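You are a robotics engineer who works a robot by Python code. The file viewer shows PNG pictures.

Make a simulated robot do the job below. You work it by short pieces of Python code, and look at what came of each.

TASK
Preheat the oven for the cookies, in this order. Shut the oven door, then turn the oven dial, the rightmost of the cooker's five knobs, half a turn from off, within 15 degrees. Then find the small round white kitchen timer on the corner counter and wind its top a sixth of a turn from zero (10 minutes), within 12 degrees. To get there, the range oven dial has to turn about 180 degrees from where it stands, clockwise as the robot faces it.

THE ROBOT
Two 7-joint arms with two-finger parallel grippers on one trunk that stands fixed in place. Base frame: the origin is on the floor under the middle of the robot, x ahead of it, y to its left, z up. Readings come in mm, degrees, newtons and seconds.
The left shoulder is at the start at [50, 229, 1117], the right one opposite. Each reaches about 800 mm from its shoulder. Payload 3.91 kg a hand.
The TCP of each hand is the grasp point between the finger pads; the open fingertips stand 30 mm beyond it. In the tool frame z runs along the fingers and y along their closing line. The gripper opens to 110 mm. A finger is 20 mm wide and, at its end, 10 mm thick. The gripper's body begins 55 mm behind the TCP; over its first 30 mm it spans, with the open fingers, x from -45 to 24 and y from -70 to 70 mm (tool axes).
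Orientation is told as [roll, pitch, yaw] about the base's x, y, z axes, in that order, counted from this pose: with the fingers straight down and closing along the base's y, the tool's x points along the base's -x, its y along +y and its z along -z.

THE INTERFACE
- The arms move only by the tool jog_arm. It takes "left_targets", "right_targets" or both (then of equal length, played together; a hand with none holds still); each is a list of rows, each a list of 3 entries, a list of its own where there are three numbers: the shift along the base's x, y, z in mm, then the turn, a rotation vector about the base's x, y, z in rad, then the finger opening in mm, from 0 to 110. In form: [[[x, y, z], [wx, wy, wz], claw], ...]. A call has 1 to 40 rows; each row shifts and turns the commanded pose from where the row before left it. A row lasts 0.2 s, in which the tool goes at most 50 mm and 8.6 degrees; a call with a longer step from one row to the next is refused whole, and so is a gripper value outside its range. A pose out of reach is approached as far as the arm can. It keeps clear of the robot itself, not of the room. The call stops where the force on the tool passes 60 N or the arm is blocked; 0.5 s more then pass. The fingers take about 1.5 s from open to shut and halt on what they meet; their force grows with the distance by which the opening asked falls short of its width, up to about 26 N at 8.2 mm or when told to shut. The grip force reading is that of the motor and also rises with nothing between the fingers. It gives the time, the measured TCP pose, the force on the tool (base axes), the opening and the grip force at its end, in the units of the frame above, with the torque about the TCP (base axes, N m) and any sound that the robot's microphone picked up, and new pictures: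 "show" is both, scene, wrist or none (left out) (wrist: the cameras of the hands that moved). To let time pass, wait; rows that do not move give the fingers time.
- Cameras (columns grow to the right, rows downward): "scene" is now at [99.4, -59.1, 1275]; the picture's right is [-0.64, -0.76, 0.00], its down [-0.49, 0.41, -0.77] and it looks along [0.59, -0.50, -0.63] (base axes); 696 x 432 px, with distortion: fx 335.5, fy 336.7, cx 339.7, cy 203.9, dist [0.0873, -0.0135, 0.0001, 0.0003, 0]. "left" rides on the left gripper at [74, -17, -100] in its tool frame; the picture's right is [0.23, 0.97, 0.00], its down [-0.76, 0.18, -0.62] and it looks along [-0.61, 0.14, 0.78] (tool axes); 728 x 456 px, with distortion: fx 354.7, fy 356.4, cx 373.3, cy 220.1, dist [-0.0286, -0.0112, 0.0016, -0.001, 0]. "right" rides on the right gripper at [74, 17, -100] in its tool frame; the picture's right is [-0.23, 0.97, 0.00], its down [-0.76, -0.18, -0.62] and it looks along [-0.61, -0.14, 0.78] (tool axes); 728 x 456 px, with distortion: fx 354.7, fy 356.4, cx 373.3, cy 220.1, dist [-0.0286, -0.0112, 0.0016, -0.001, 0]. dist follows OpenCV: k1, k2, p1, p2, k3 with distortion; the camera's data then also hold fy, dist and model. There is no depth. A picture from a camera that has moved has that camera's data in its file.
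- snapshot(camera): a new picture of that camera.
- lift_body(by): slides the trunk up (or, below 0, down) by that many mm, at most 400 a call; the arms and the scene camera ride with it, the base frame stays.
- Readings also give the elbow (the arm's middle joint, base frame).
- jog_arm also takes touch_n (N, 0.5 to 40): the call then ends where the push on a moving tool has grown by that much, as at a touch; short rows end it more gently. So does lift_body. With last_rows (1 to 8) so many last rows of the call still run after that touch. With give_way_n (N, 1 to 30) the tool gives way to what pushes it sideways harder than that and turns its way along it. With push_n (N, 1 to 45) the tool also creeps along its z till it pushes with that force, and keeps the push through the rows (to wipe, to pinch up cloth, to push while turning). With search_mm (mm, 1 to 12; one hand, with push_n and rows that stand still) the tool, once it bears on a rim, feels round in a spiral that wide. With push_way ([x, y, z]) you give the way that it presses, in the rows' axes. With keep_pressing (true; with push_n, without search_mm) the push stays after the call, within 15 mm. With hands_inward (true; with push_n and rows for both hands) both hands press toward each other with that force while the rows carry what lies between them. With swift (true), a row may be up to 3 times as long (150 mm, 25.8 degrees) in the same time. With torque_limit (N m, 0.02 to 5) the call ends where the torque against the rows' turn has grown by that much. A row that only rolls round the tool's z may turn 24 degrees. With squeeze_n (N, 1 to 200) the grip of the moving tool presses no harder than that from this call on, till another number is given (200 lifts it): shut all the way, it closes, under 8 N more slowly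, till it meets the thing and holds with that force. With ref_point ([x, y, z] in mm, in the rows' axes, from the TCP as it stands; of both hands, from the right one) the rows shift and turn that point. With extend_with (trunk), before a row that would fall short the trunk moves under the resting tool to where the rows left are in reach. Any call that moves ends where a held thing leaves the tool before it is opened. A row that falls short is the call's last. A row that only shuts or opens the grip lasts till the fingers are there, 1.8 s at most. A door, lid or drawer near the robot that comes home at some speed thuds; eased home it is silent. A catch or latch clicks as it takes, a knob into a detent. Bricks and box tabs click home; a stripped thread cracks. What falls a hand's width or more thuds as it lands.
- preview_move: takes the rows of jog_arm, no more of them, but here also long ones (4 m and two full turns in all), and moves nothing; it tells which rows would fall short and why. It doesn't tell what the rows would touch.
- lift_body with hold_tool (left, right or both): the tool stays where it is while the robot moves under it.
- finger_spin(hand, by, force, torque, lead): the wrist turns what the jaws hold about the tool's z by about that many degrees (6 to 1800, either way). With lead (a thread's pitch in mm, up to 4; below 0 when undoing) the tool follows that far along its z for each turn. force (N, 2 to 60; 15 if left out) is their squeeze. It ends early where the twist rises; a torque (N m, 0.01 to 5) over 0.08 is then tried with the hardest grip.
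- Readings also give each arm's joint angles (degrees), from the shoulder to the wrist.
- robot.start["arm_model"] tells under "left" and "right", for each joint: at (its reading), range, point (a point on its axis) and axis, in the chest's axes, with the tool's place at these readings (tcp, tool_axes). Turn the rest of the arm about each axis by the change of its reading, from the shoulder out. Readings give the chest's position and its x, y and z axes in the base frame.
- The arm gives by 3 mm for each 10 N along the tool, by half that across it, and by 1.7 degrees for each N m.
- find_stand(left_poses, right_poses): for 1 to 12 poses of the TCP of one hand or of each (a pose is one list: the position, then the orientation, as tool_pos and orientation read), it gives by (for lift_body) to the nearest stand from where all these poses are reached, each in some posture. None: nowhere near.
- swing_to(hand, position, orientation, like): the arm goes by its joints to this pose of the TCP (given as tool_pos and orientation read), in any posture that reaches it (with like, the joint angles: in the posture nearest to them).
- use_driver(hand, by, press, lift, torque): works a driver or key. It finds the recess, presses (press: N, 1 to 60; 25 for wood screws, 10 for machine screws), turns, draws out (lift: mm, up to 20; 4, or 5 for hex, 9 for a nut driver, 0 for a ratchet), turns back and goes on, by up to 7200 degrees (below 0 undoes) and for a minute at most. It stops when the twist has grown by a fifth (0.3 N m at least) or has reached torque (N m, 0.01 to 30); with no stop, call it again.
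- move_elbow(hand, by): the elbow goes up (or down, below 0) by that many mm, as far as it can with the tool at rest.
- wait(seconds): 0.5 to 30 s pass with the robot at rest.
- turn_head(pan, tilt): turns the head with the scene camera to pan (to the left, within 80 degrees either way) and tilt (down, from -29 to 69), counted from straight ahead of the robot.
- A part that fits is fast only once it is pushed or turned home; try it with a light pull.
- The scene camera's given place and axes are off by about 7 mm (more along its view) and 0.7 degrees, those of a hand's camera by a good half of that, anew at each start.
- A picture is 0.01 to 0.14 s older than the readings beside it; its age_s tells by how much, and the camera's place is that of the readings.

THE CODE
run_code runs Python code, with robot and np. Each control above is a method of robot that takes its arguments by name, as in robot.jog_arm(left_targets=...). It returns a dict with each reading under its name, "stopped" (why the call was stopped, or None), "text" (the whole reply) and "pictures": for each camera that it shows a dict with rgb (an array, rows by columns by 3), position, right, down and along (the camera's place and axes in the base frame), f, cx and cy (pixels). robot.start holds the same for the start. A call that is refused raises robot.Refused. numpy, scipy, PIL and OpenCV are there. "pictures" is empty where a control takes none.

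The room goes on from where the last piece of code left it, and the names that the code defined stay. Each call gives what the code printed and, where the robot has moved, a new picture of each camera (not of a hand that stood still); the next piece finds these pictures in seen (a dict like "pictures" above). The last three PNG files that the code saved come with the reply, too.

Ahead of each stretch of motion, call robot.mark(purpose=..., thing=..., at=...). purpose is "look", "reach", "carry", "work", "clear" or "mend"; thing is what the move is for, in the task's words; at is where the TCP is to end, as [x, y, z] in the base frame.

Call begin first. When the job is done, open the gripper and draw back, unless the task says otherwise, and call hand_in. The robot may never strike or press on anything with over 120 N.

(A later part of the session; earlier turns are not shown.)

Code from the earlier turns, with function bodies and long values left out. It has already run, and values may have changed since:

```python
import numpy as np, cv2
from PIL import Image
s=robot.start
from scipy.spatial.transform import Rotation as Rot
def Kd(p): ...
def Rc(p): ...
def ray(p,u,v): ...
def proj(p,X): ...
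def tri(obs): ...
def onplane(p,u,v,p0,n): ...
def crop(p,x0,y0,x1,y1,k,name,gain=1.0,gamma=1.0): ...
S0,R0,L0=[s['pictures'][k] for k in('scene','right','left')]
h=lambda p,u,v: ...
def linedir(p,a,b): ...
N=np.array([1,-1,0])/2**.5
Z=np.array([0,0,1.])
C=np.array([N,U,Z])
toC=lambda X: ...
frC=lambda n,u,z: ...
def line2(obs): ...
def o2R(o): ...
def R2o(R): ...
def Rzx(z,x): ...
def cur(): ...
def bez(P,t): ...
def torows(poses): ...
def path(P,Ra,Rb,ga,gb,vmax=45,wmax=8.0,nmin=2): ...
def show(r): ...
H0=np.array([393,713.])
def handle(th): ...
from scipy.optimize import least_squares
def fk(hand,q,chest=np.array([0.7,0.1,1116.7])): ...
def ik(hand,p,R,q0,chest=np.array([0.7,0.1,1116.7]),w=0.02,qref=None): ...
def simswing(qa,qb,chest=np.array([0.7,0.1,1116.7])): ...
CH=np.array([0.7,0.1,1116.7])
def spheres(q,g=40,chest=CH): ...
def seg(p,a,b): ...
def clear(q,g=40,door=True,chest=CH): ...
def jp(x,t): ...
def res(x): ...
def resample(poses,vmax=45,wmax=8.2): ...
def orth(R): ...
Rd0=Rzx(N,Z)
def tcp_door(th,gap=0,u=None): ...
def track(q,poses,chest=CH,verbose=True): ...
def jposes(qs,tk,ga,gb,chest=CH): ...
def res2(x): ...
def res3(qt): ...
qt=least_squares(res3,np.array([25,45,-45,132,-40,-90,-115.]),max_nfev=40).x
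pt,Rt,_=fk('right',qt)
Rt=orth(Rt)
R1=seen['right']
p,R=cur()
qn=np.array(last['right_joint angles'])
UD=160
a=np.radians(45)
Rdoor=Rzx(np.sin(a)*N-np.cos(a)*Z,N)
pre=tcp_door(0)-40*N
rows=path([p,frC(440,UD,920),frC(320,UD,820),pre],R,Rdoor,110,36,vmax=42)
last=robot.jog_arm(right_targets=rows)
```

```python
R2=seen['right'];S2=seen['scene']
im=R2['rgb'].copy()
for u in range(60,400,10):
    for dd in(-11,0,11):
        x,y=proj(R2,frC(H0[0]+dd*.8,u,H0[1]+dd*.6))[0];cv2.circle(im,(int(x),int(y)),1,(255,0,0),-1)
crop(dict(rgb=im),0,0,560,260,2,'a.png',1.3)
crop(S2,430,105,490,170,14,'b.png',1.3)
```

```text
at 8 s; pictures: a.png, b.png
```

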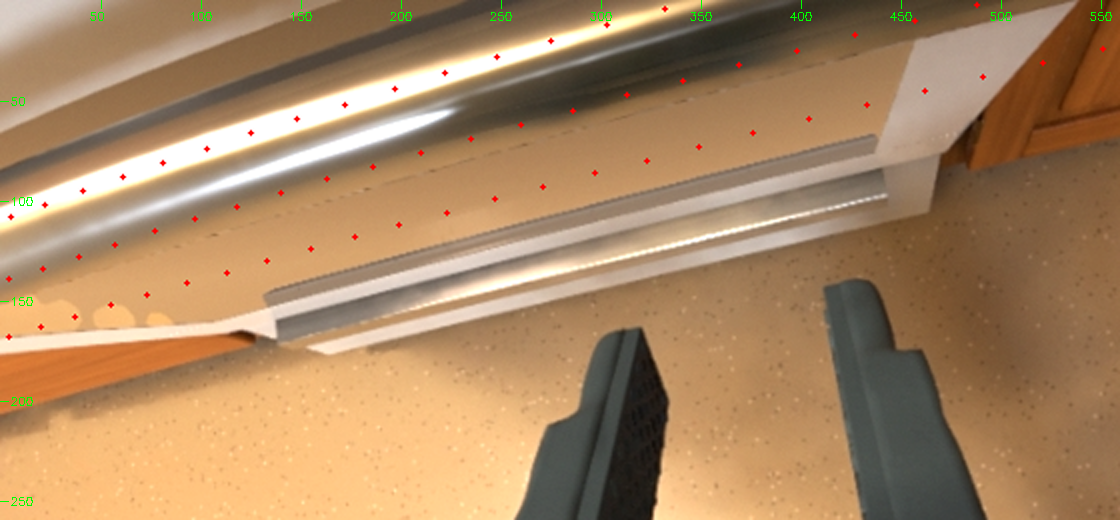

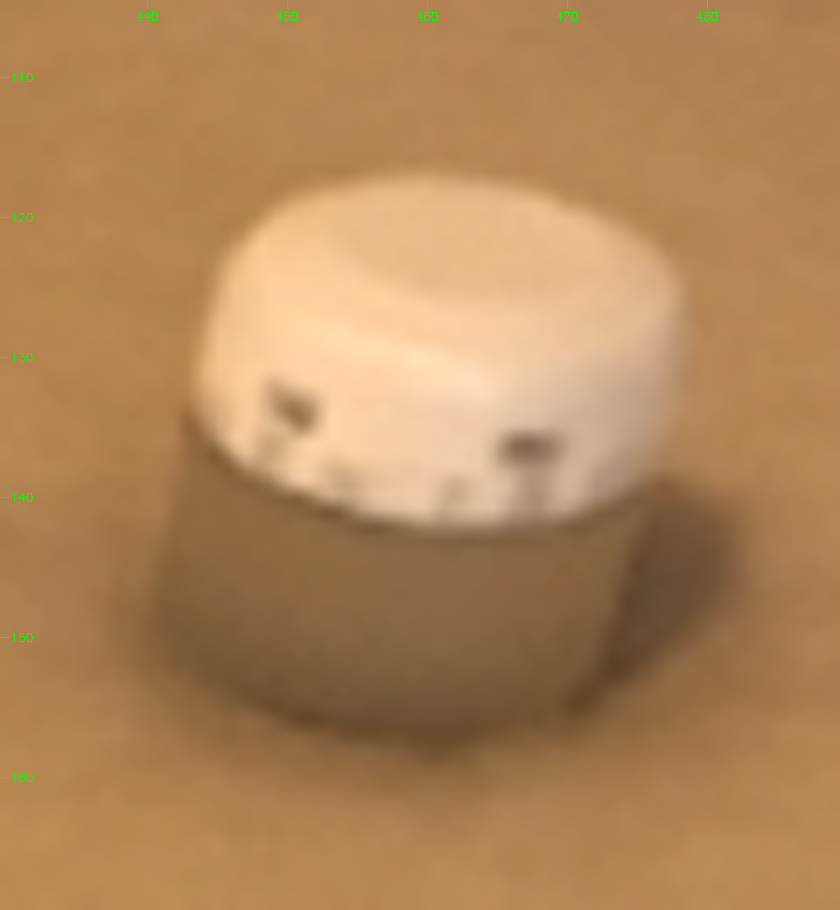

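```python
Hn,e=line2([(S0,300,354.5),(R0,650,64),(R0,720,137),(L0,332,100),(R2,200,50),(R2,200,50),(R2,200,50)]);print(Hn,e)
assert np.linalg.norm(Hn-H0)<25
H0=Hn
p,R=cur()
ps=[(p,R,36),((p+tcp_door(0))/2,Rdoor,36)]+[(tcp_door(t),Rdoor,36) for t in (-0.6,0.3,1.2,2.6,4.4,6.2,8,9.8,11.6,13.2,14.5,15.5)]
robot.mark(purpose='work',thing='oven door',at=tcp_door(18).round(0).tolist())
last=robot.jog_arm(right_targets=torows(ps));show(last)
Image.fromarray(robot.snapshot(camera='left')['pictures']['left']['rgb']).save('l.png')
```

```text
[392.4 724.5] [ 6.8 -2.1 -1.3  3.  -2.4 -2.4 -2.4]
stopped None
C [533.  159.4 762.1] F(C) [-0.6  0.3  0.4]
clock: 11.4
right_tool_pos: [489.6, -264.2, 762.1]
right_orientation: [0.3, 44.5, 135.1]
right_contact_force: [-0.2, 0.6, 0.4]
right_ft_torque: [0.01, 0.01, -0.01]
right_gripper_width: 36.0
right_grip_force: 0.0
right_joint angles: [16.6, 21.9, -32.5, 102.3, -16.1, -93.6, -106.3]
right_elbow: [149.6, -333.7, 841.4]
right joints allow a turn about the tool's z of: [100.0, -140.0]
chest position: [0.7, 0.1, 1116.9]
heard: click
at 11 s; pictures: scene, right, l.png
```

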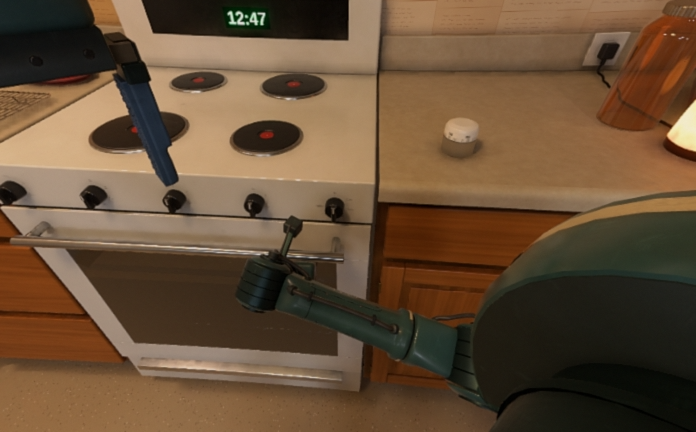

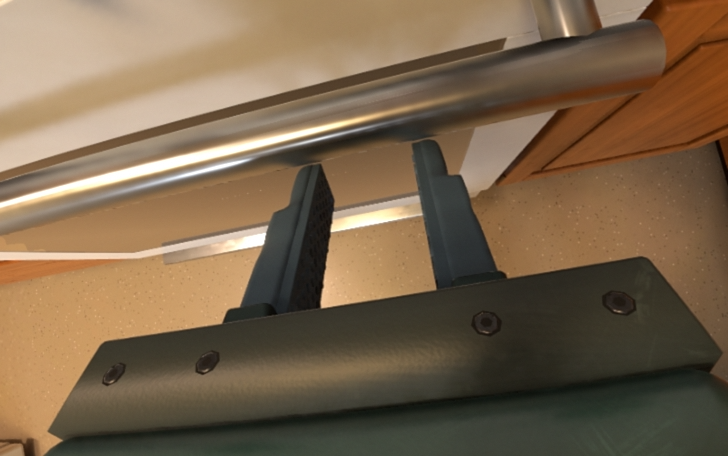

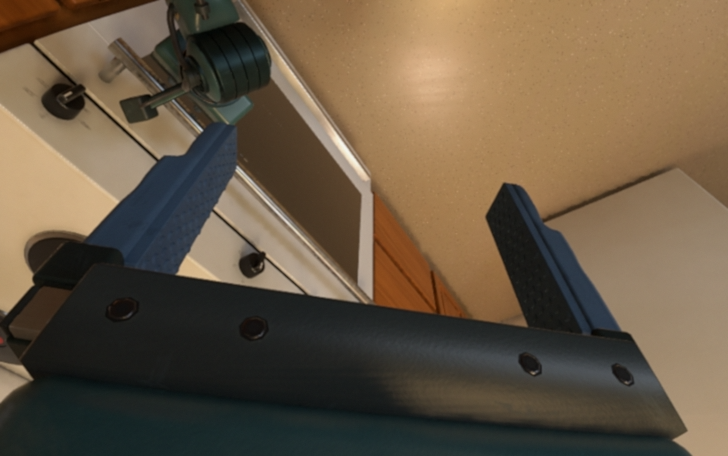

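```python
R3=seen['right'];S3=seen['scene'];L3=robot.snapshot(camera='left')['pictures']['left']
crop(L3,0,10,170,160,6,'a.png',1.3);crop(S3,290,180,400,280,9,'b.png',1.3)
print('handle now',line2([(S3,200,248),(R3,370,112),(L3,290,243)]))
for nm,o in dict(off=[(S0,334,192.3),(R0,427.3,178.5),(L0,42,116)],leftlab=[(S0,318.5,205.2),(R0,445.5,175.8),(L0,85.3,124.5)],r1=[(S0,348.3,198.8),(R0,404,159.7),(L0,27.8,90.8)],pointer=[(S0,332.5,210.5),(R0,444.8,147),(L0,67.5,93.7)]).items():
    X,e=tri(o);print(nm,toC(X),e)
```

```text
handle now (array([561.9, 788.3]), array([ 12. ,   4.5, -16.4]))
off [625.5  84.7 882.9] [2.4, 1.8, 0.9]
leftlab [625.2 116.  849.3] [2.6, 2.6, 0.9]
r1 [626.4  56.4 868. ] [2.1, 1.7, 1.1]
pointer [591.6  84.5 866.1] [2.7, 2.2, 1.1]
at 11 s; pictures: a.png, b.png
```

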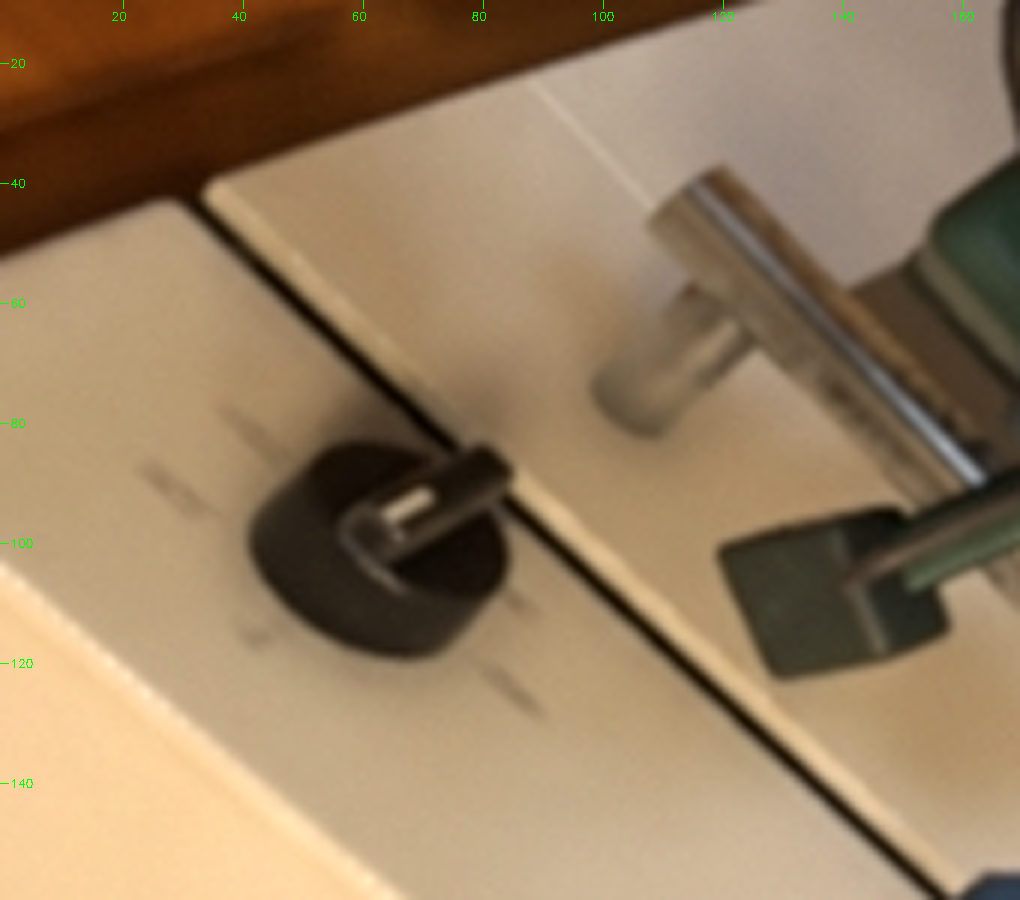

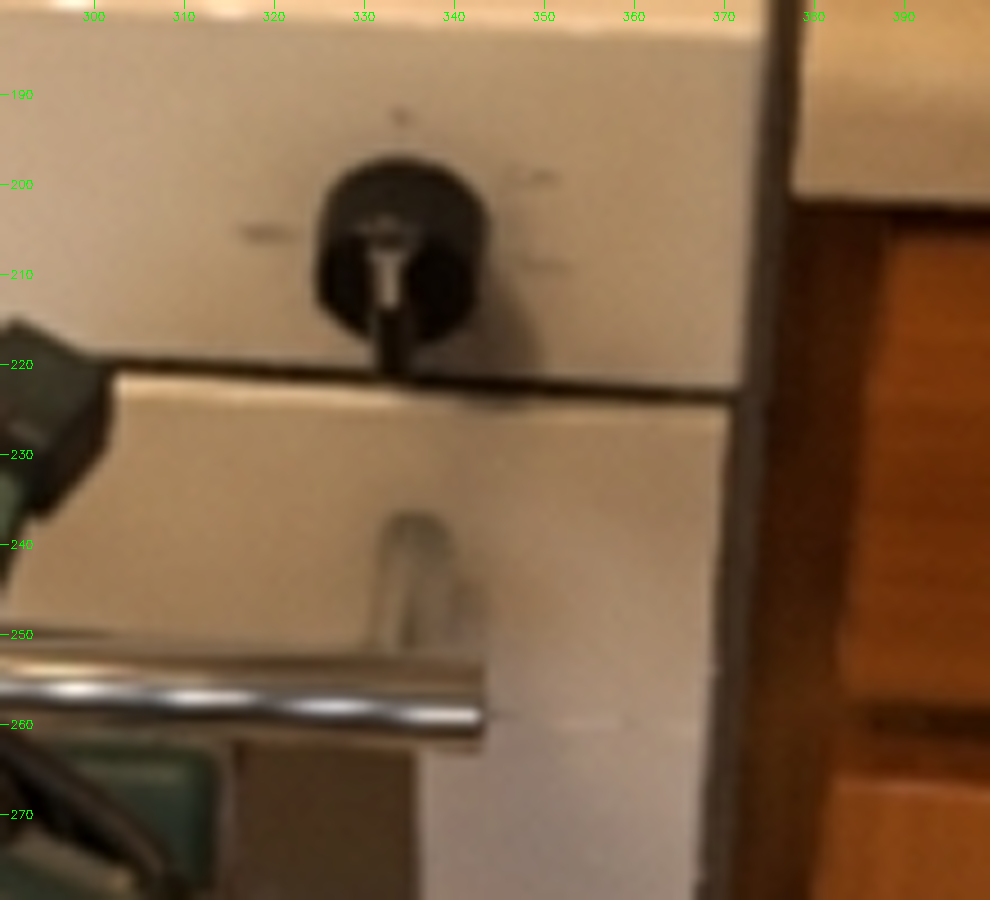

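```python
p,R=cur()
tg=frC(545,84.5,854)
rows=path([p,frC(495,150,785),frC(505,84.5,854),tg],R,Rd0,36,58,vmax=35,wmax=7.5)
print(len(rows),robot.preview_move(right_targets=rows+[[(45*N).tolist(),[0,0,0],58]]+[[[0,0,0],(N*np.radians(19)).tolist(),38]]*10)['text'])
robot.mark(purpose='reach',thing='oven dial',at=tg.round(0).tolist())
last=robot.jog_arm(right_targets=rows);show(last)
```

```text
8 every row is in reach
stopped None
C [545.1  80.4 853.8] F(C) [ 0.1 -1.6  0.5]
clock: 13.5
right_tool_pos: [442.3, -328.6, 853.8]
right_orientation: [127.5, 89.8, -97.0]
right_contact_force: [-1.0, -1.2, 0.5]
right_ft_torque: [-0.05, -0.03, -0.02]
right_gripper_width: 56.3
right_grip_force: 0.1
right_joint angles: [8.3, 38.5, -44.4, 112.9, -57.4, -92.9, -90.1]
right_elbow: [102.6, -412.4, 870.4]
right joints allow a turn about the tool's z of: [270.0, -100.0]
chest position: [0.7, 0.1, 1116.9]
at 13 s; pictures: scene, right
```

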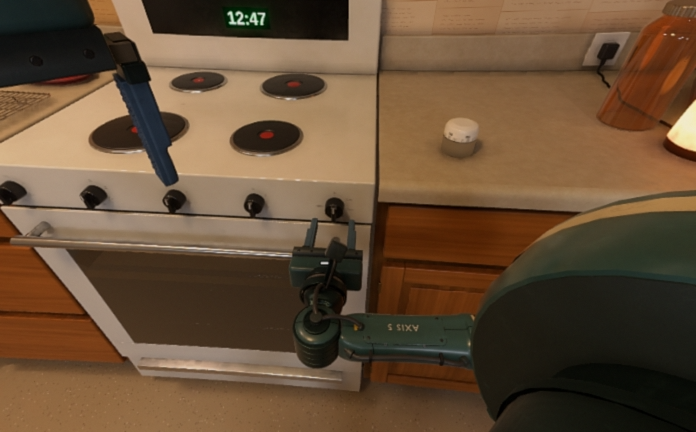

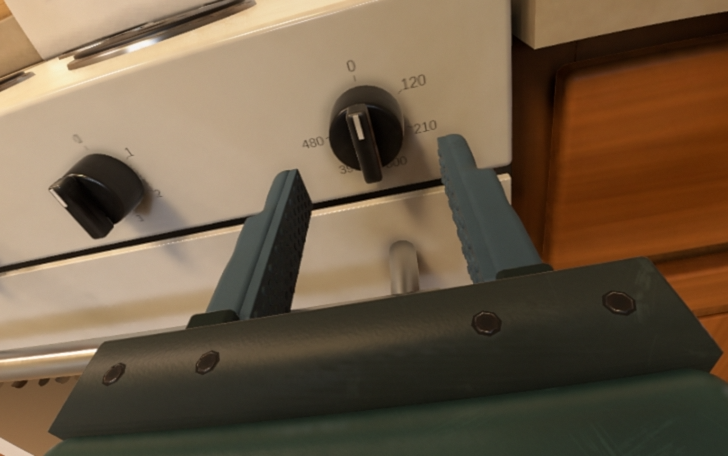

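```python
r=robot.snapshot(camera='right');print(r['text']);R4=r['pictures']['right'];print(R4['position'],seen['right']['position'],toC(R4['position']))
p4,Rr4=cur()
def toolcam(pic,p,R):
    d=dict(pic);d['position']=R.T@(pic['position']-p)
    for k in('right','down','along'): d[k]=R.T@pic[k]
    return d
TC=toolcam(seen['right'],p4,Rr4);print(TC['position'],TC['right'],TC['down'],TC['along'])
im=crop(R4,270,45,490,225,5,'a.png',1.5,0.8)
for w in(110,58,36): print(w,proj(TC,[[x,y*w/2,30] for y in(-1,1) for x in(10,-10)]).round(1).tolist())
crop(R1,200,165,280,245,10,'b.png',1.3,0.7);crop(R1,490,105,570,185,10,'c.png',1.3,.7)
```

```text
taken
[ 361.6 -269.3  928.4] [ 361.6 -269.3  928.4] [446.1  65.3 928.4]
[ 74.77066817  14.47445421 -98.96452575] [-0.22729437  0.97379326 -0.001771  ] [-0.76108492 -0.17873362 -0.62341621] [-0.60737641 -0.14037385  0.78186951]
110 [[248.0, 175.9], [267.1, 212.6], [514.2, 119.6], [513.8, 164.4]]
58 [[305.9, 163.4], [321.2, 201.9], [446.5, 133.6], [451.4, 176.4]]
36 [[331.4, 157.9], [344.9, 197.2], [418.7, 139.4], [425.7, 181.4]]
at 13 s; pictures: a.png, b.png, c.png
```

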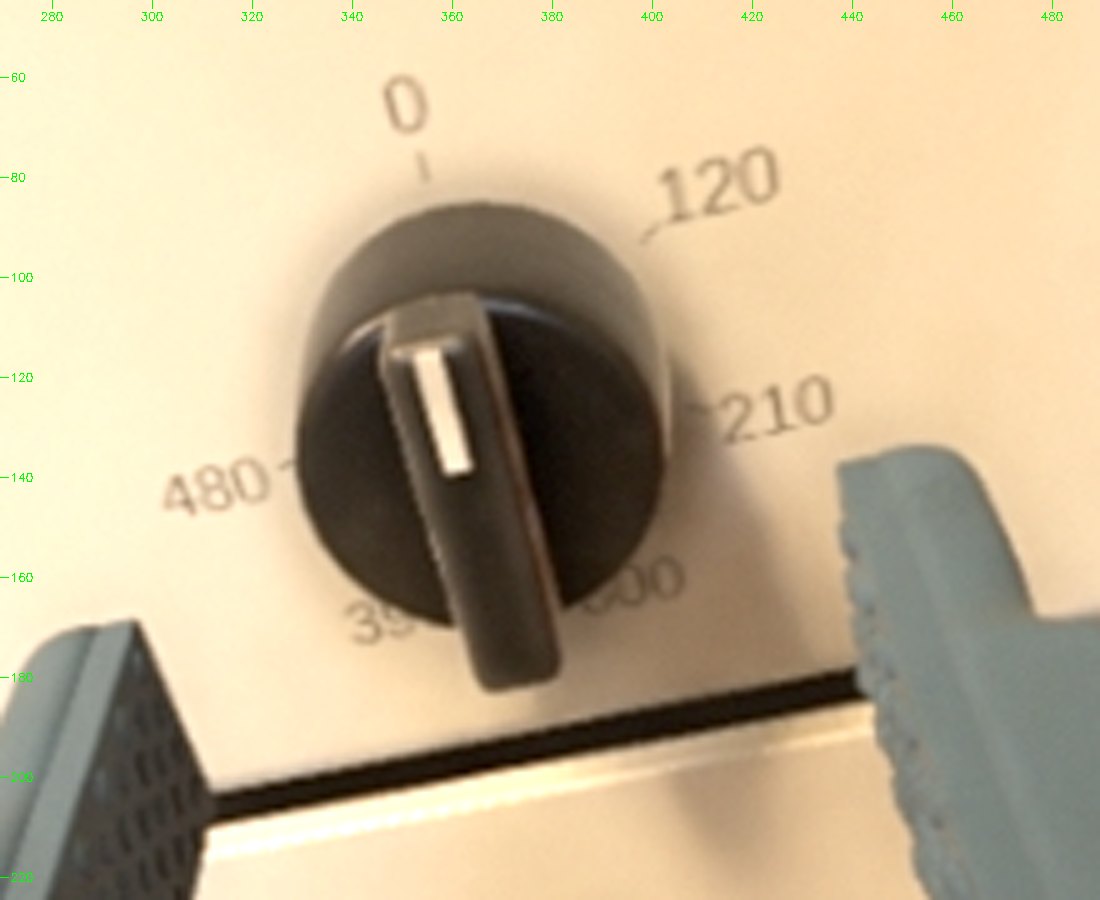

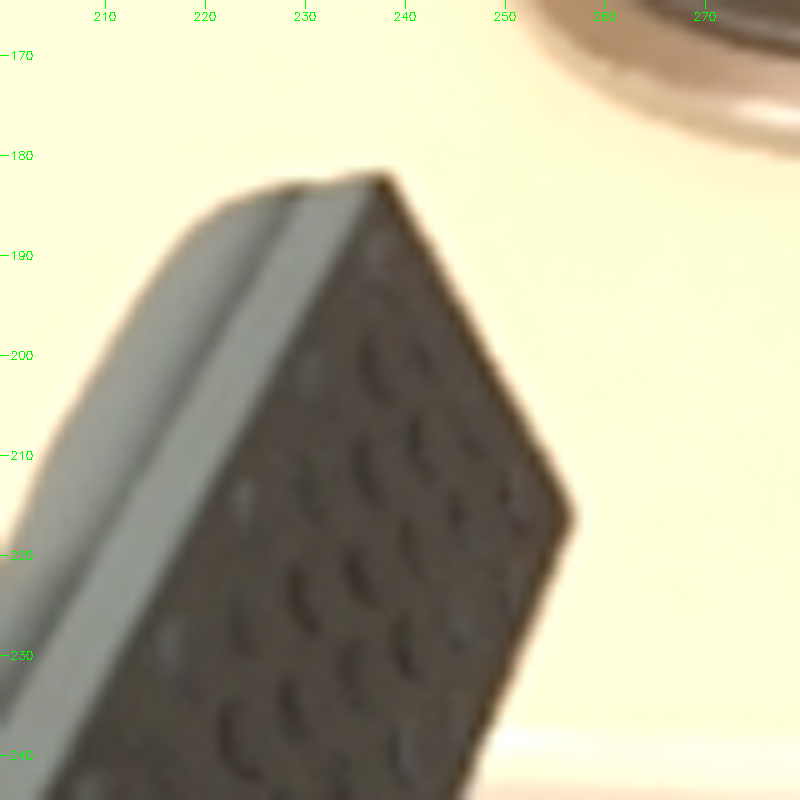

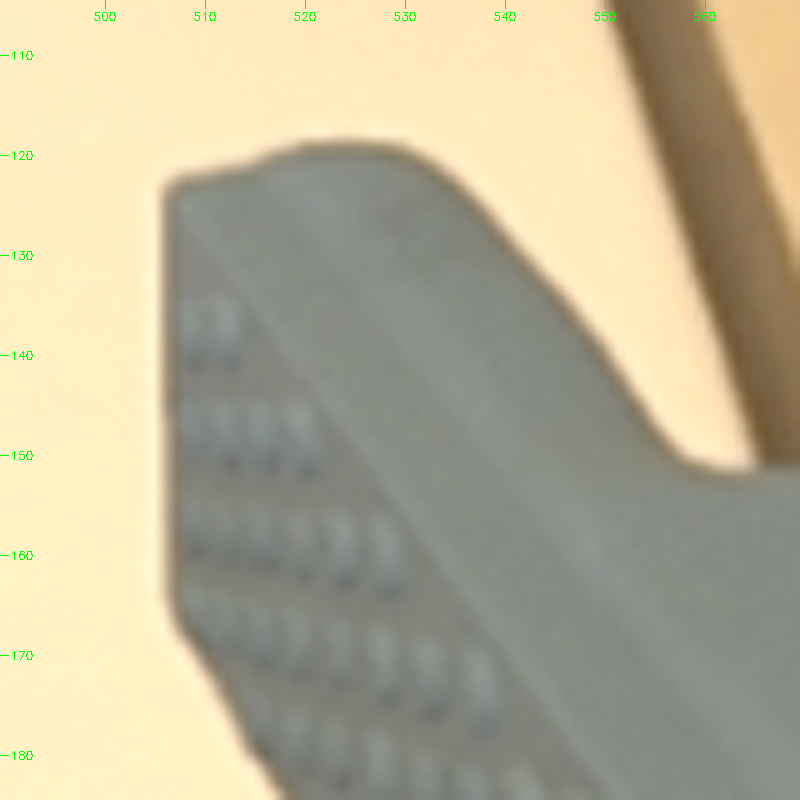

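```python
TC=toolcam(R0,np.array(s['right_tool_pos']),o2R(s['right_orientation']));print(TC['position']);TC['position']=np.array([74,17,-100.])
for w,obs in((110,[(238,181.5),(257,216),(506,122.5),(506.5,165)]),(58,[(296.5,168),(312.5,204),(437,137.5),(441.5,180)])):
    print(w,[onplane(TC,*o,[0,0,30],[0,0,1]).round(1).tolist() for o in obs])
def toolpose(pic):
    R=orth(Rc(pic)@Rc(TC).T);return pic['position']-R@TC['position'],R
print('tcp from cam',toC(toolpose(R4)[0]),(C@toolpose(R4)[1]).round(3))
for nm,o in dict(off=[(R4,350.8,65.5),(R0,427.3,178.5),(L0,42,116)],leftlab=[(R4,312.8,142),(R0,445.5,175.8),(L0,85.3,124.5)],r1=[(R4,413.5,82),(R0,404,159.7),(L0,27.8,90.8)],pointer=[(R4,358,127),(R0,444.8,147),(L0,67.5,93.7)]).items():
    X,e=tri(o);X2,e2=tri(o[:2]);print(nm,toC(X),e,toC(X2),e2)
X,e=tri([(R4,350.8,65.5),(R1,477,273)]);print(toC(X),e)
X,e=tri([(R4,77,139),(R1,285,264)]);print(toC(X),e)
def circ(P):
    A=np.c_[2*P,np.ones(len(P))];x=np.linalg.lstsq(A,(P**2).sum(1),rcond=None)[0];return x[:2].round(1),round(np.sqrt(x[2]+x[:2]@x[:2]),1)
for n0 in(625,629,633):
    f=lambda pts,n:np.array([(C@onplane(R4,*q,frC(n,0,0),N))[1:] for q in pts])
    print(n0,'ticks',circ(f([(354.3,78),(399.5,91),(410,126.5),(327,137.5)],n0)),'rear',circ(f([(334,105),(345,91.5),(366,85),(385,90),(399,105)],n0)))
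    print('   front',circ(f([(329,135),(333,150),(343,163),(358,169.5),(385,165),(396,155),(402.5,137),(398,121),(385,108.5),(370,104.5),(343,109),(333,120)],n0-22)),'rib',f([(354.5,113),(374,182)],n0-34).round(1).tolist(),f([(352,140),(369,136)],n0-34).round(1).tolist())
```

```text
[  73.17039246   17.20311186 -100.47012795]
110 [[6.9, -59.2, 30.0], [-12.5, -59.2, 30.0], [8.0, 54.2, 30.0], [-11.2, 54.3, 30.0]]
58 [[7.3, -32.1, 30.0], [-11.9, -31.7, 30.0], [7.7, 27.2, 30.0], [-12.5, 26.7, 30.0]]
tcp from cam [546.3  82.5 854.7] [[-0.003  0.005  1.   ]
 [ 0.004 -1.     0.005]
 [ 1.     0.004  0.003]]
off [625.2  86.1 884.7] [1.7, 0.5, 1.4] [626.1  87.1 883.9] [0.9, 0.9]
leftlab [624.7 117.2 851.1] [1.5, 1.2, 1.8] [626.6 119.  849.6] [0.3, 0.3]
r1 [626.2  57.7 869.8] [1.9, 0.4, 1.6] [627.1  58.6 869. ] [0.9, 0.9]
pointer [591.5  85.8 867.9] [1.5, 0.6, 1.5] [592.6  87.  866.8] [0.4, 0.4]
[619.4  87.1 886. ] [0.0, 0.0]
[618.9 241.9 884.7] [0.1, 0.1]
625 ticks (array([ 87.2, 855.1]), np.float64(23.4)) rear (array([ 87. , 855.6]), np.float64(18.9))
   front (array([ 86.9, 856.1]), np.float64(17.4)) rib [[87.0, 874.0], [86.7, 838.8]] [[91.3, 862.3], [83.5, 862.5]]
629 ticks (array([ 87.7, 853.5]), np.float64(23.9)) rear (array([ 87.4, 853.9]), np.float64(19.3))
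   front (array([ 87.5, 854.2]), np.float64(17.9)) rib [[87.6, 872.5], [87.2, 836.3]] [[92.0, 860.5], [84.0, 860.7]]
633 ticks (array([ 88.2, 851.9]), np.float64(24.5)) rear (array([ 87.9, 852.3]), np.float64(19.7))
   front (array([ 88. , 852.4]), np.float64(18.3)) rib [[88.2, 871.0], [87.8, 833.8]] [[92.7, 858.6], [84.5, 858.8]]
at 13 s; pictures: none, as the robot has not moved
```

```python
p,R=toolpose(R4)
tg=frC(588,85,855.5)
rows=path([p,tg],R,Rd0,58,48,vmax=14)
robot.mark(purpose='reach',thing='oven dial',at=tg.round(0).tolist())
last=robot.jog_arm(right_targets=rows);show(last)
R5=robot.snapshot(camera='right')['pictures']['right'];print(toC(toolpose(R5)[0]))
crop(R5,270,70,490,270,5,'a.png',1.5,0.8)
```

```text
stopped None
C [586.3  86.3 854. ] F(C) [ 0.3 -0.4  0.1]
clock: 14.7
right_tool_pos: [475.6, -353.5, 854.0]
right_orientation: [-117.5, 89.6, 17.4]
right_contact_force: [-0.1, -0.5, 0.1]
right_ft_torque: [0.02, 0.01, 0.02]
right_gripper_width: 49.8
right_grip_force: 0.1
right_joint angles: [11.4, 39.4, -41.7, 107.5, -53.7, -88.2, -88.2]
right_elbow: [113.4, -414.8, 877.5]
right joints allow a turn about the tool's z of: [280.0, -140.0]
chest position: [0.7, 0.1, 1116.9]
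[586.   84.9 853.6]
at 15 s; pictures: scene, right, a.png
```

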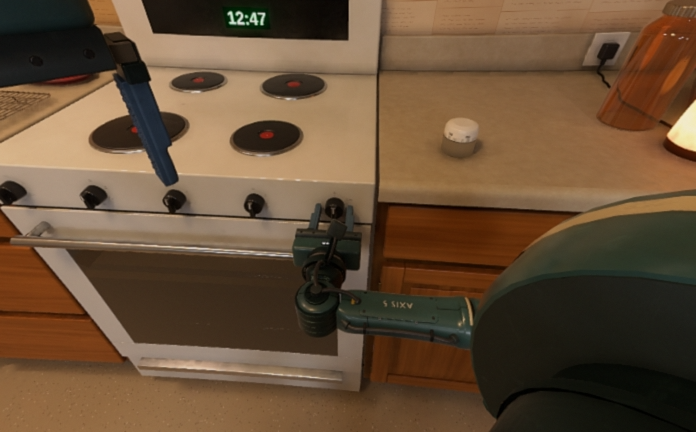

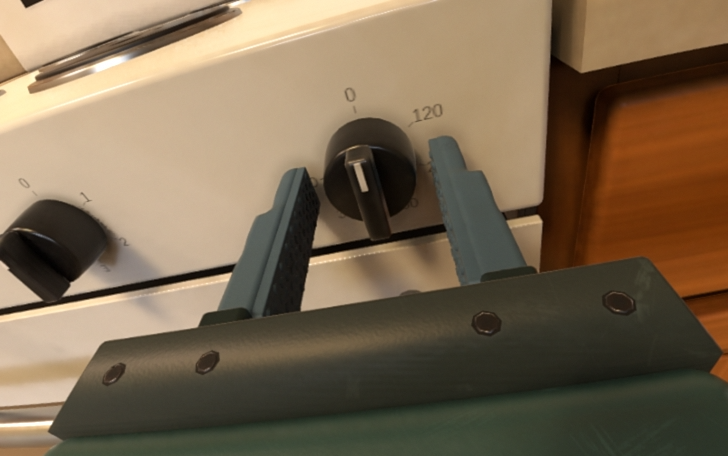

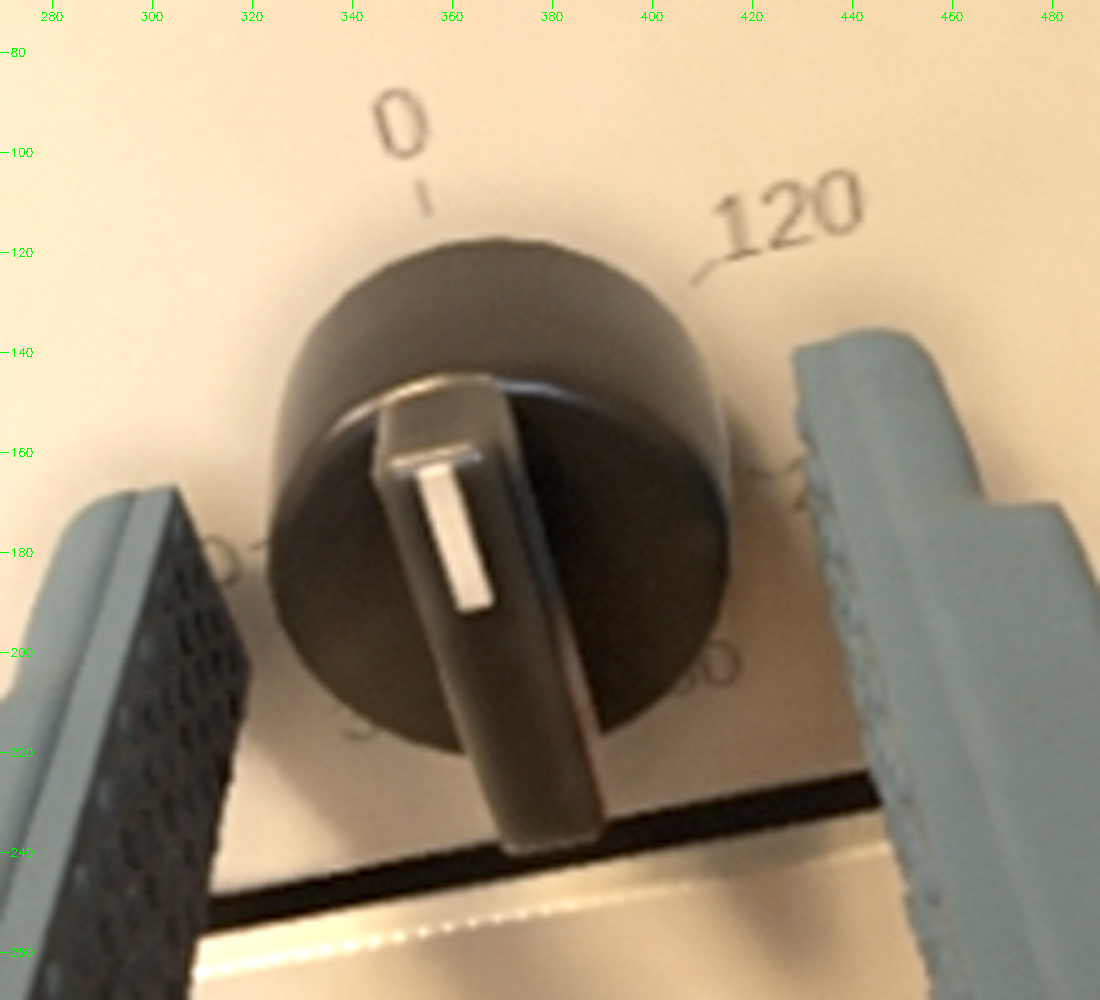

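```python
T4=dict(TC);T4['position']=TC['position']-Rd0.T@(tg-p)
for nm,a,b in (('0',(350.8,65.5),(349.8,94)),('120',(413.5,82),(427.3,112.5)),('tick',(354.3,78),(354.3,109)),('ptr',(361,139.3),(364.5,191)),('ribend',(374,182),(380.5,239))):
    print(nm,tri([(T4,*a),(TC,*b)]))
for zf in (16,19,22):
    f=lambda pts,z:np.array([onplane(TC,*q,[0,0,z],[0,0,1])[:2] for q in pts])
    print(zf,circ(f([(323.3,183),(328,199),(341,213.5),(360,220.5),(393,215.5),(408,202),(415.5,180),(410,163),(395,151),(375,146),(338,154),(327,168)],zf)),circ(f([(329,141),(345,124),(369,117),(392,122),(408,138)],zf+21)))
```

```text
0 (array([26.3, -4. , 48.1]), [0.5, 0.5])
120 (array([ 8.9, 26.4, 53.2]), [0.1, 0.1])
tick (array([20.3, -3.7, 46.3]), [0.4, 0.4])
ptr (array([ 3.8, -2.9,  8. ]), [0.1, 0.1])
ribend (array([-19.1,  -2. ,   6.5]), [0.0, 0.0])
16 (array([ 0.6, -2. ]), np.float64(17.7)) (array([ 0.8, -2. ]), np.float64(18.9))
19 (array([-1.3, -2.5]), np.float64(18.2)) (array([-0.8, -2.4]), np.float64(19.4))
22 (array([-3.2, -3. ]), np.float64(18.6)) (array([-2.4, -2.8]), np.float64(19.8))
at 15 s; pictures: none, as the robot has not moved
```

```python
robot.mark(purpose='work',thing='oven dial',at=[round(v) for v in last['right_tool_pos']])
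last=robot.jog_arm(right_targets=[[[0,0,0],[0,0,0],26]]);show(last)
Rg=cur()[1];g=last['right_gripper_width']
if 30<g<42 and np.linalg.norm(last['right_contact_force'])<15:
    ax=Rg[:,2]*.5+N*.5;ax/=np.linalg.norm(ax)
    steps=[3,6,9,12,15,15,15,15,15,15,15,15,12,9,6,3];print(sum(steps))
    last=robot.jog_arm(right_targets=[[[0,0,0],(ax*np.radians(d)).tolist(),26] for d in steps],torque_limit=0.6);show(last)
    print(Rot.from_matrix(Rg.T@cur()[1]).as_rotvec(degrees=True))
    L4=robot.snapshot(camera='left')['pictures']['left'];crop(L4,0,10,170,160,5,'a.png',1.3)
```

```text
stopped None
C [587.3  84.6 854.3] F(C) [ 0.4 -2.   0.7]
clock: 15.7
right_tool_pos: [475.1, -355.4, 854.3]
right_orientation: [-116.3, 89.6, 18.4]
right_contact_force: [-1.1, -1.7, 0.7]
right_mean force: [-0.4, -0.3, 0.03]
right_ft_torque: [0.0, -0.02, -0.05]
right_gripper_width: 37.3
right_grip_force: 26.1
right_joint angles: [11.3, 39.4, -41.6, 107.5, -53.7, -88.2, -88.2]
right_elbow: [111.1, -416.1, 875.2]
right joints allow a turn about the tool's z of: [280.0, -140.0]
chest position: [0.6, -0.0, 1116.9]
180
stopped None
C [586.8  83.8 859.7] F(C) [-1.2 -6.9 11.2]
clock: 19.2
right_tool_pos: [474.2, -355.7, 859.7]
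right_orientation: [-176.8, -88.8, 131.4]
right_contact_force: [-5.7, -4.0, 11.2]
right_ft_torque: [-0.26, -0.26, 0.08]
right_gripper_width: 37.3
right_grip_force: 25.8
right_joint angles: [-1.9, 17.1, -15.4, 107.8, -70.0, -65.5, 78.6]
right_elbow: [59.8, -316.0, 818.5]
right joints allow a turn about the tool's z of: [100.0, -320.0]
chest position: [-1.1, 0.6, 1116.4]
[1.60020393e+00 1.50658736e-01 1.79566047e+02]
at 19 s; pictures: scene, right, a.png
```

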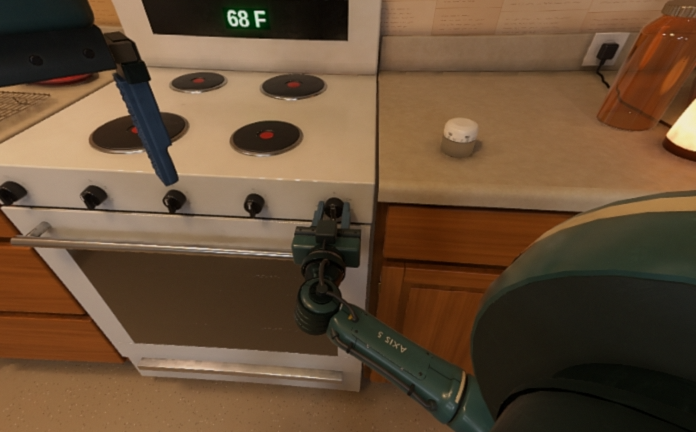

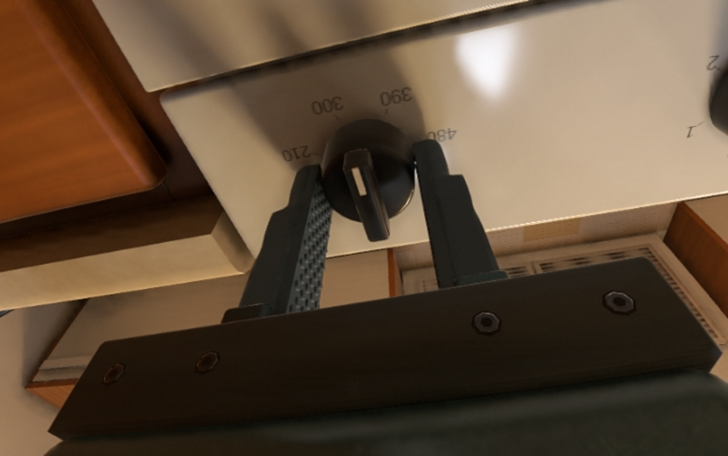

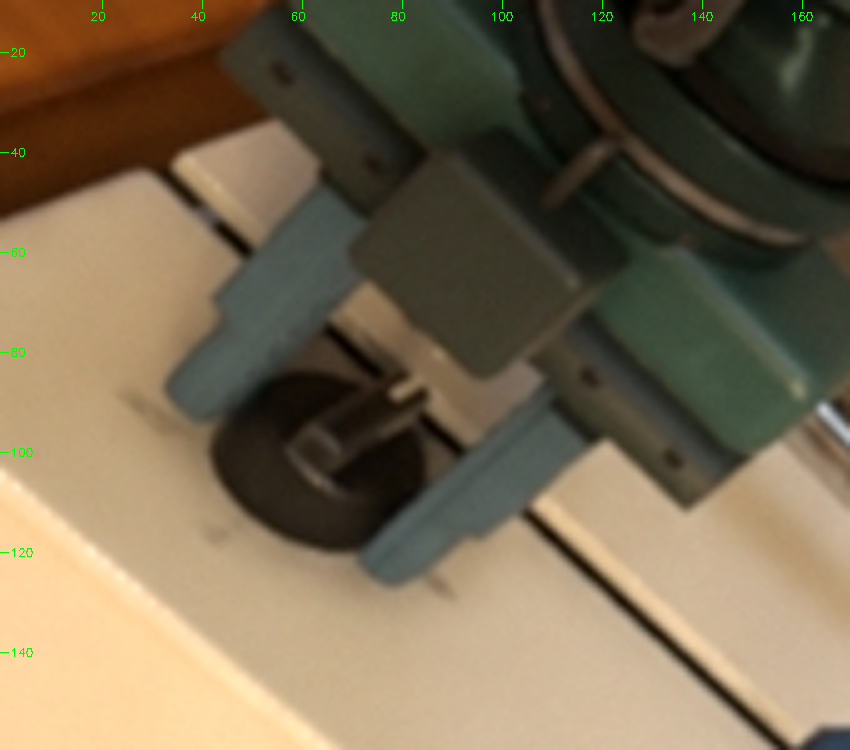

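```python
R6=seen['right']
a_,b_=[C@onplane(R6,*q,frC(594,0,0),N) for q in((355.5,168),(379,240))];d=a_-b_;print('dial cw from up',np.degrees(np.arctan2(-d[1],d[2]))%360)
im=crop(R0,78,143,198,253,9,'a.png',1.2)
Image.fromarray(cv2.resize(R0['rgb'][143:253,78:198][::-1,::-1].copy(),None,fx=9,fy=9,interpolation=cv2.INTER_LANCZOS4)).save('b.png')
```

```text
dial cw from up 178.96981742526066
at 19 s; pictures: a.png, b.png
```

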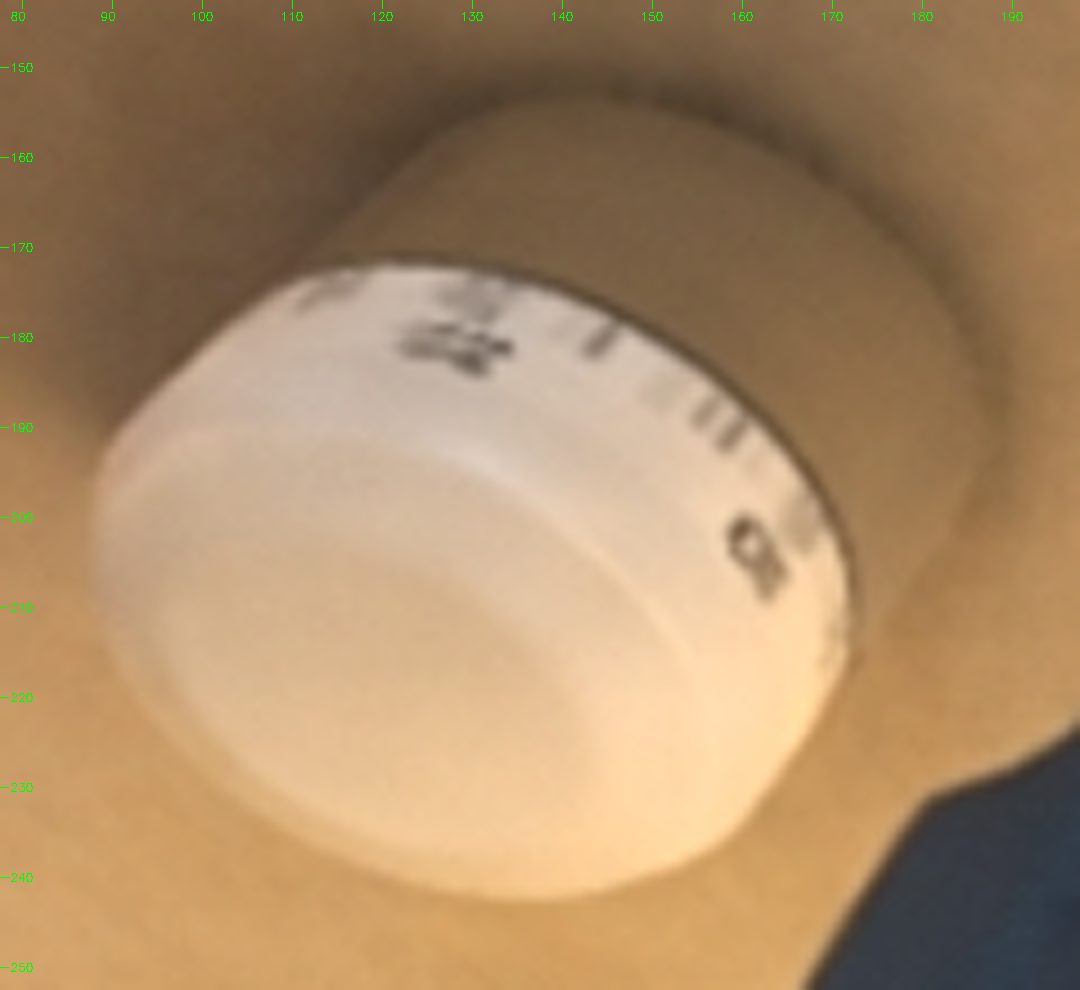

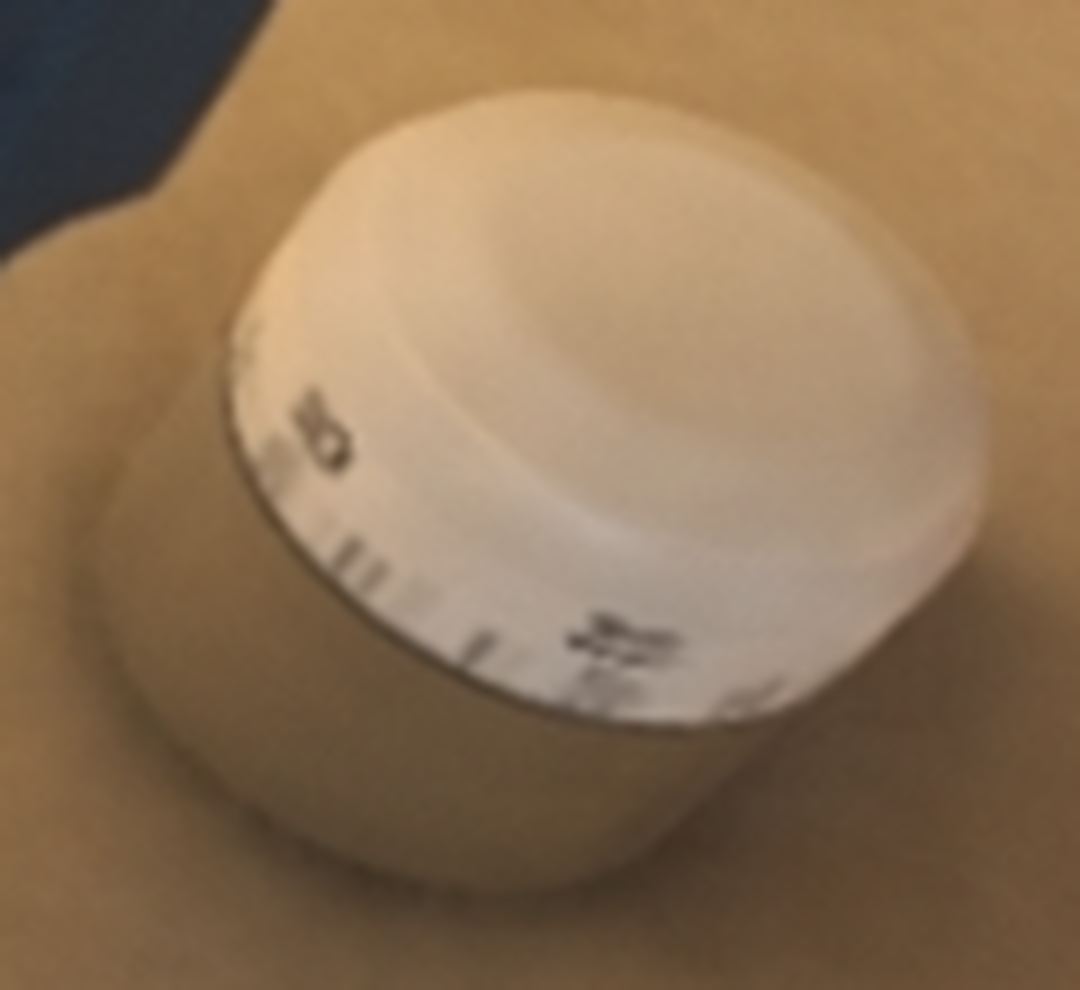

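```python
seamR=[(113,172.3),(122,171.3),(132,172.5),(142,176),(152,181.5),(160,187.7),(167,196),(171,204),(172.3,212)]
botR=[(128,156),(136,153.3),(144,152.7),(154,154.5),(164,159),(174,166.5),(182,175),(186.5,185)]
seamS=[(444,135.5),(448,138.8),(453,141),(458,142.3),(464,142.6),(470,142),(475,139.7)]
botS=[(442,151),(447,154.5),(453,156.5),(460,157.5),(466,156.7),(471,154.5)]
topR=[(88,200),(89,212),(95,223),(105,232),(118,239),(135,242.5),(150,240.5)]
def ft(x):
    cx,cy,r,zs,zb,rb=x;o=[]
    for P,pts,z,rr,w in((R0,seamR,zs,r,1),(R0,botR,zb,rb,.6),(S2,seamS,zs,r,.4),(S2,botS,zb,rb,.25)):
        o+=[w*(np.linalg.norm(onplane(P,*q,[0,0,z],Z)[:2]-[cx,cy])-rr) for q in pts]
    return np.r_[o,(rb-r)*.5]
f=least_squares(ft,[428,-650,33,935,905,33]);print(f.x.round(1),f.fun.round(1))
TM=f.x
for q in((162,204.5),(128,181)):
    X=onplane(R0,*q,[0,0,TM[3]+11],Z);print(X.round(),np.degrees(np.arctan2(X[1]-TM[1],X[0]-TM[0])))
print(tri([(R0,120,221),(S2,463,122)]),tri([(R0,162,204.5),(S2,450.5,133.6)]),tri([(R0,128,181),(S2,467.2,136.5)]))
def Rdown(az): return Rzx(-Z,[np.cos(np.radians(az)),np.sin(np.radians(az)),0])
qn=np.array(last['right_joint angles'])
for dz in(0,80,160):
    ch=CH+[0,0,dz];print('dz',dz)
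    for z in(1060,975):
        q,e=ik('right',np.array([TM[0],TM[1],z]),Rdown(305),[55,60,-30,55,40,-100,-150],ch);print(z,q.round(),round(e,1),fk('right',q,ch)[2][3].round())
```

```text
[ 429.1 -652.7   33.5  940.6  906.5   33.3] [-0.9 -0.6 -0.2 -0.2 -0.   0.3  0.4  0.4  0.5 -0.8 -0.6 -0.2  0.1  0.1
  0.   0.5  0.5 -2.3 -1.5 -0.4  0.5  1.   1.7  2.  -1.6 -0.9 -0.2  0.7
  1.   1.4 -0.1]
[ 432. -619.  952.] 84.86774141373728
[ 403. -634.  952.] 144.2757271776
(array([ 427.6, -654.8,  967.4]), [3.6, 3.6]) (array([ 426.8, -617.5,  955.4]), [3.5, 3.5]) (array([ 399.6, -634.1,  953.5]), [3.2, 3.2])
dz 0
1060 [  98.   66.  -68.   42.   69. -112. -153.] 0.0 [ 189. -506. 1144.]
975 [  62.   63.  -22.   50.   51. -112. -154.] 0.0 [ 189. -502. 1065.]
dz 80
1060 [  64.   64.  -24.   50.   51. -112. -154.] 0.0 [ 189. -503. 1149.]
975 [  49.   63.  -19.   50.   55. -102. -152.] 0.0 [ 174. -502. 1114.]
dz 160
1060 [  50.   63.  -20.   50.   55. -103. -152.] 0.0 [ 175. -502. 1196.]
975 [  42.   59.  -19.   45.   55.  -92. -154.] 0.0 [ 175. -491. 1167.]
at 19 s; pictures: none, as the robot has not moved
```

```python
p,R=cur()
robot.mark(purpose='clear',thing='oven dial',at=(p-60*N).round(0).tolist())
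last=robot.jog_arm(right_targets=[[[0,0,0],[0,0,0],56]]+[[(-d*N).tolist(),[0,0,0],g] for d,g in((10,66),(20,78),(20,90),(10,100))]);show(last)
if last['stopped'] is None:
    robot.mark(purpose='reach',thing='kitchen timer',at=(cur()[0]+150*Z).round(0).tolist())
    last=robot.lift_body(by=150);show(last)
```

```text
stopped None
C [527.2  86.  852.3] F(C) [ 0.1 -0.   0.1]
clock: 21.7
right_tool_pos: [433.6, -312.0, 852.3]
right_orientation: [-166.4, -89.9, 120.9]
right_contact_force: [0.1, -0.1, 0.1]
right_ft_torque: [0.02, 0.02, 0.0]
right_gripper_width: 100.4
right_grip_force: 0.0
right_joint angles: [-8.0, 13.3, -20.0, 113.6, -76.1, -69.8, 78.1]
right_elbow: [27.5, -293.7, 812.2]
right joints allow a turn about the tool's z of: [90.0, -270.0]
chest position: [0.2, -0.8, 1116.6]
stopped None
C [ 527.8   86.1 1000.9] F(C) [ 0.3  0.7 -0.5]
clock: 24.1
right_tool_pos: [434.1, -312.3, 1000.9]
right_orientation: [-151.9, -90.0, 106.4]
right_contact_force: [0.7, 0.3, -0.5]
right_ft_torque: [0.01, -0.03, 0.02]
right_gripper_width: 100.4
right_grip_force: 0.1
right_joint angles: [-8.0, 13.7, -20.3, 113.7, -75.9, -70.1, 78.1]
right_elbow: [26.4, -295.1, 963.4]
chest position: [-0.9, -0.6, 1266.9]
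at 24 s; pictures: scene, right, left
```

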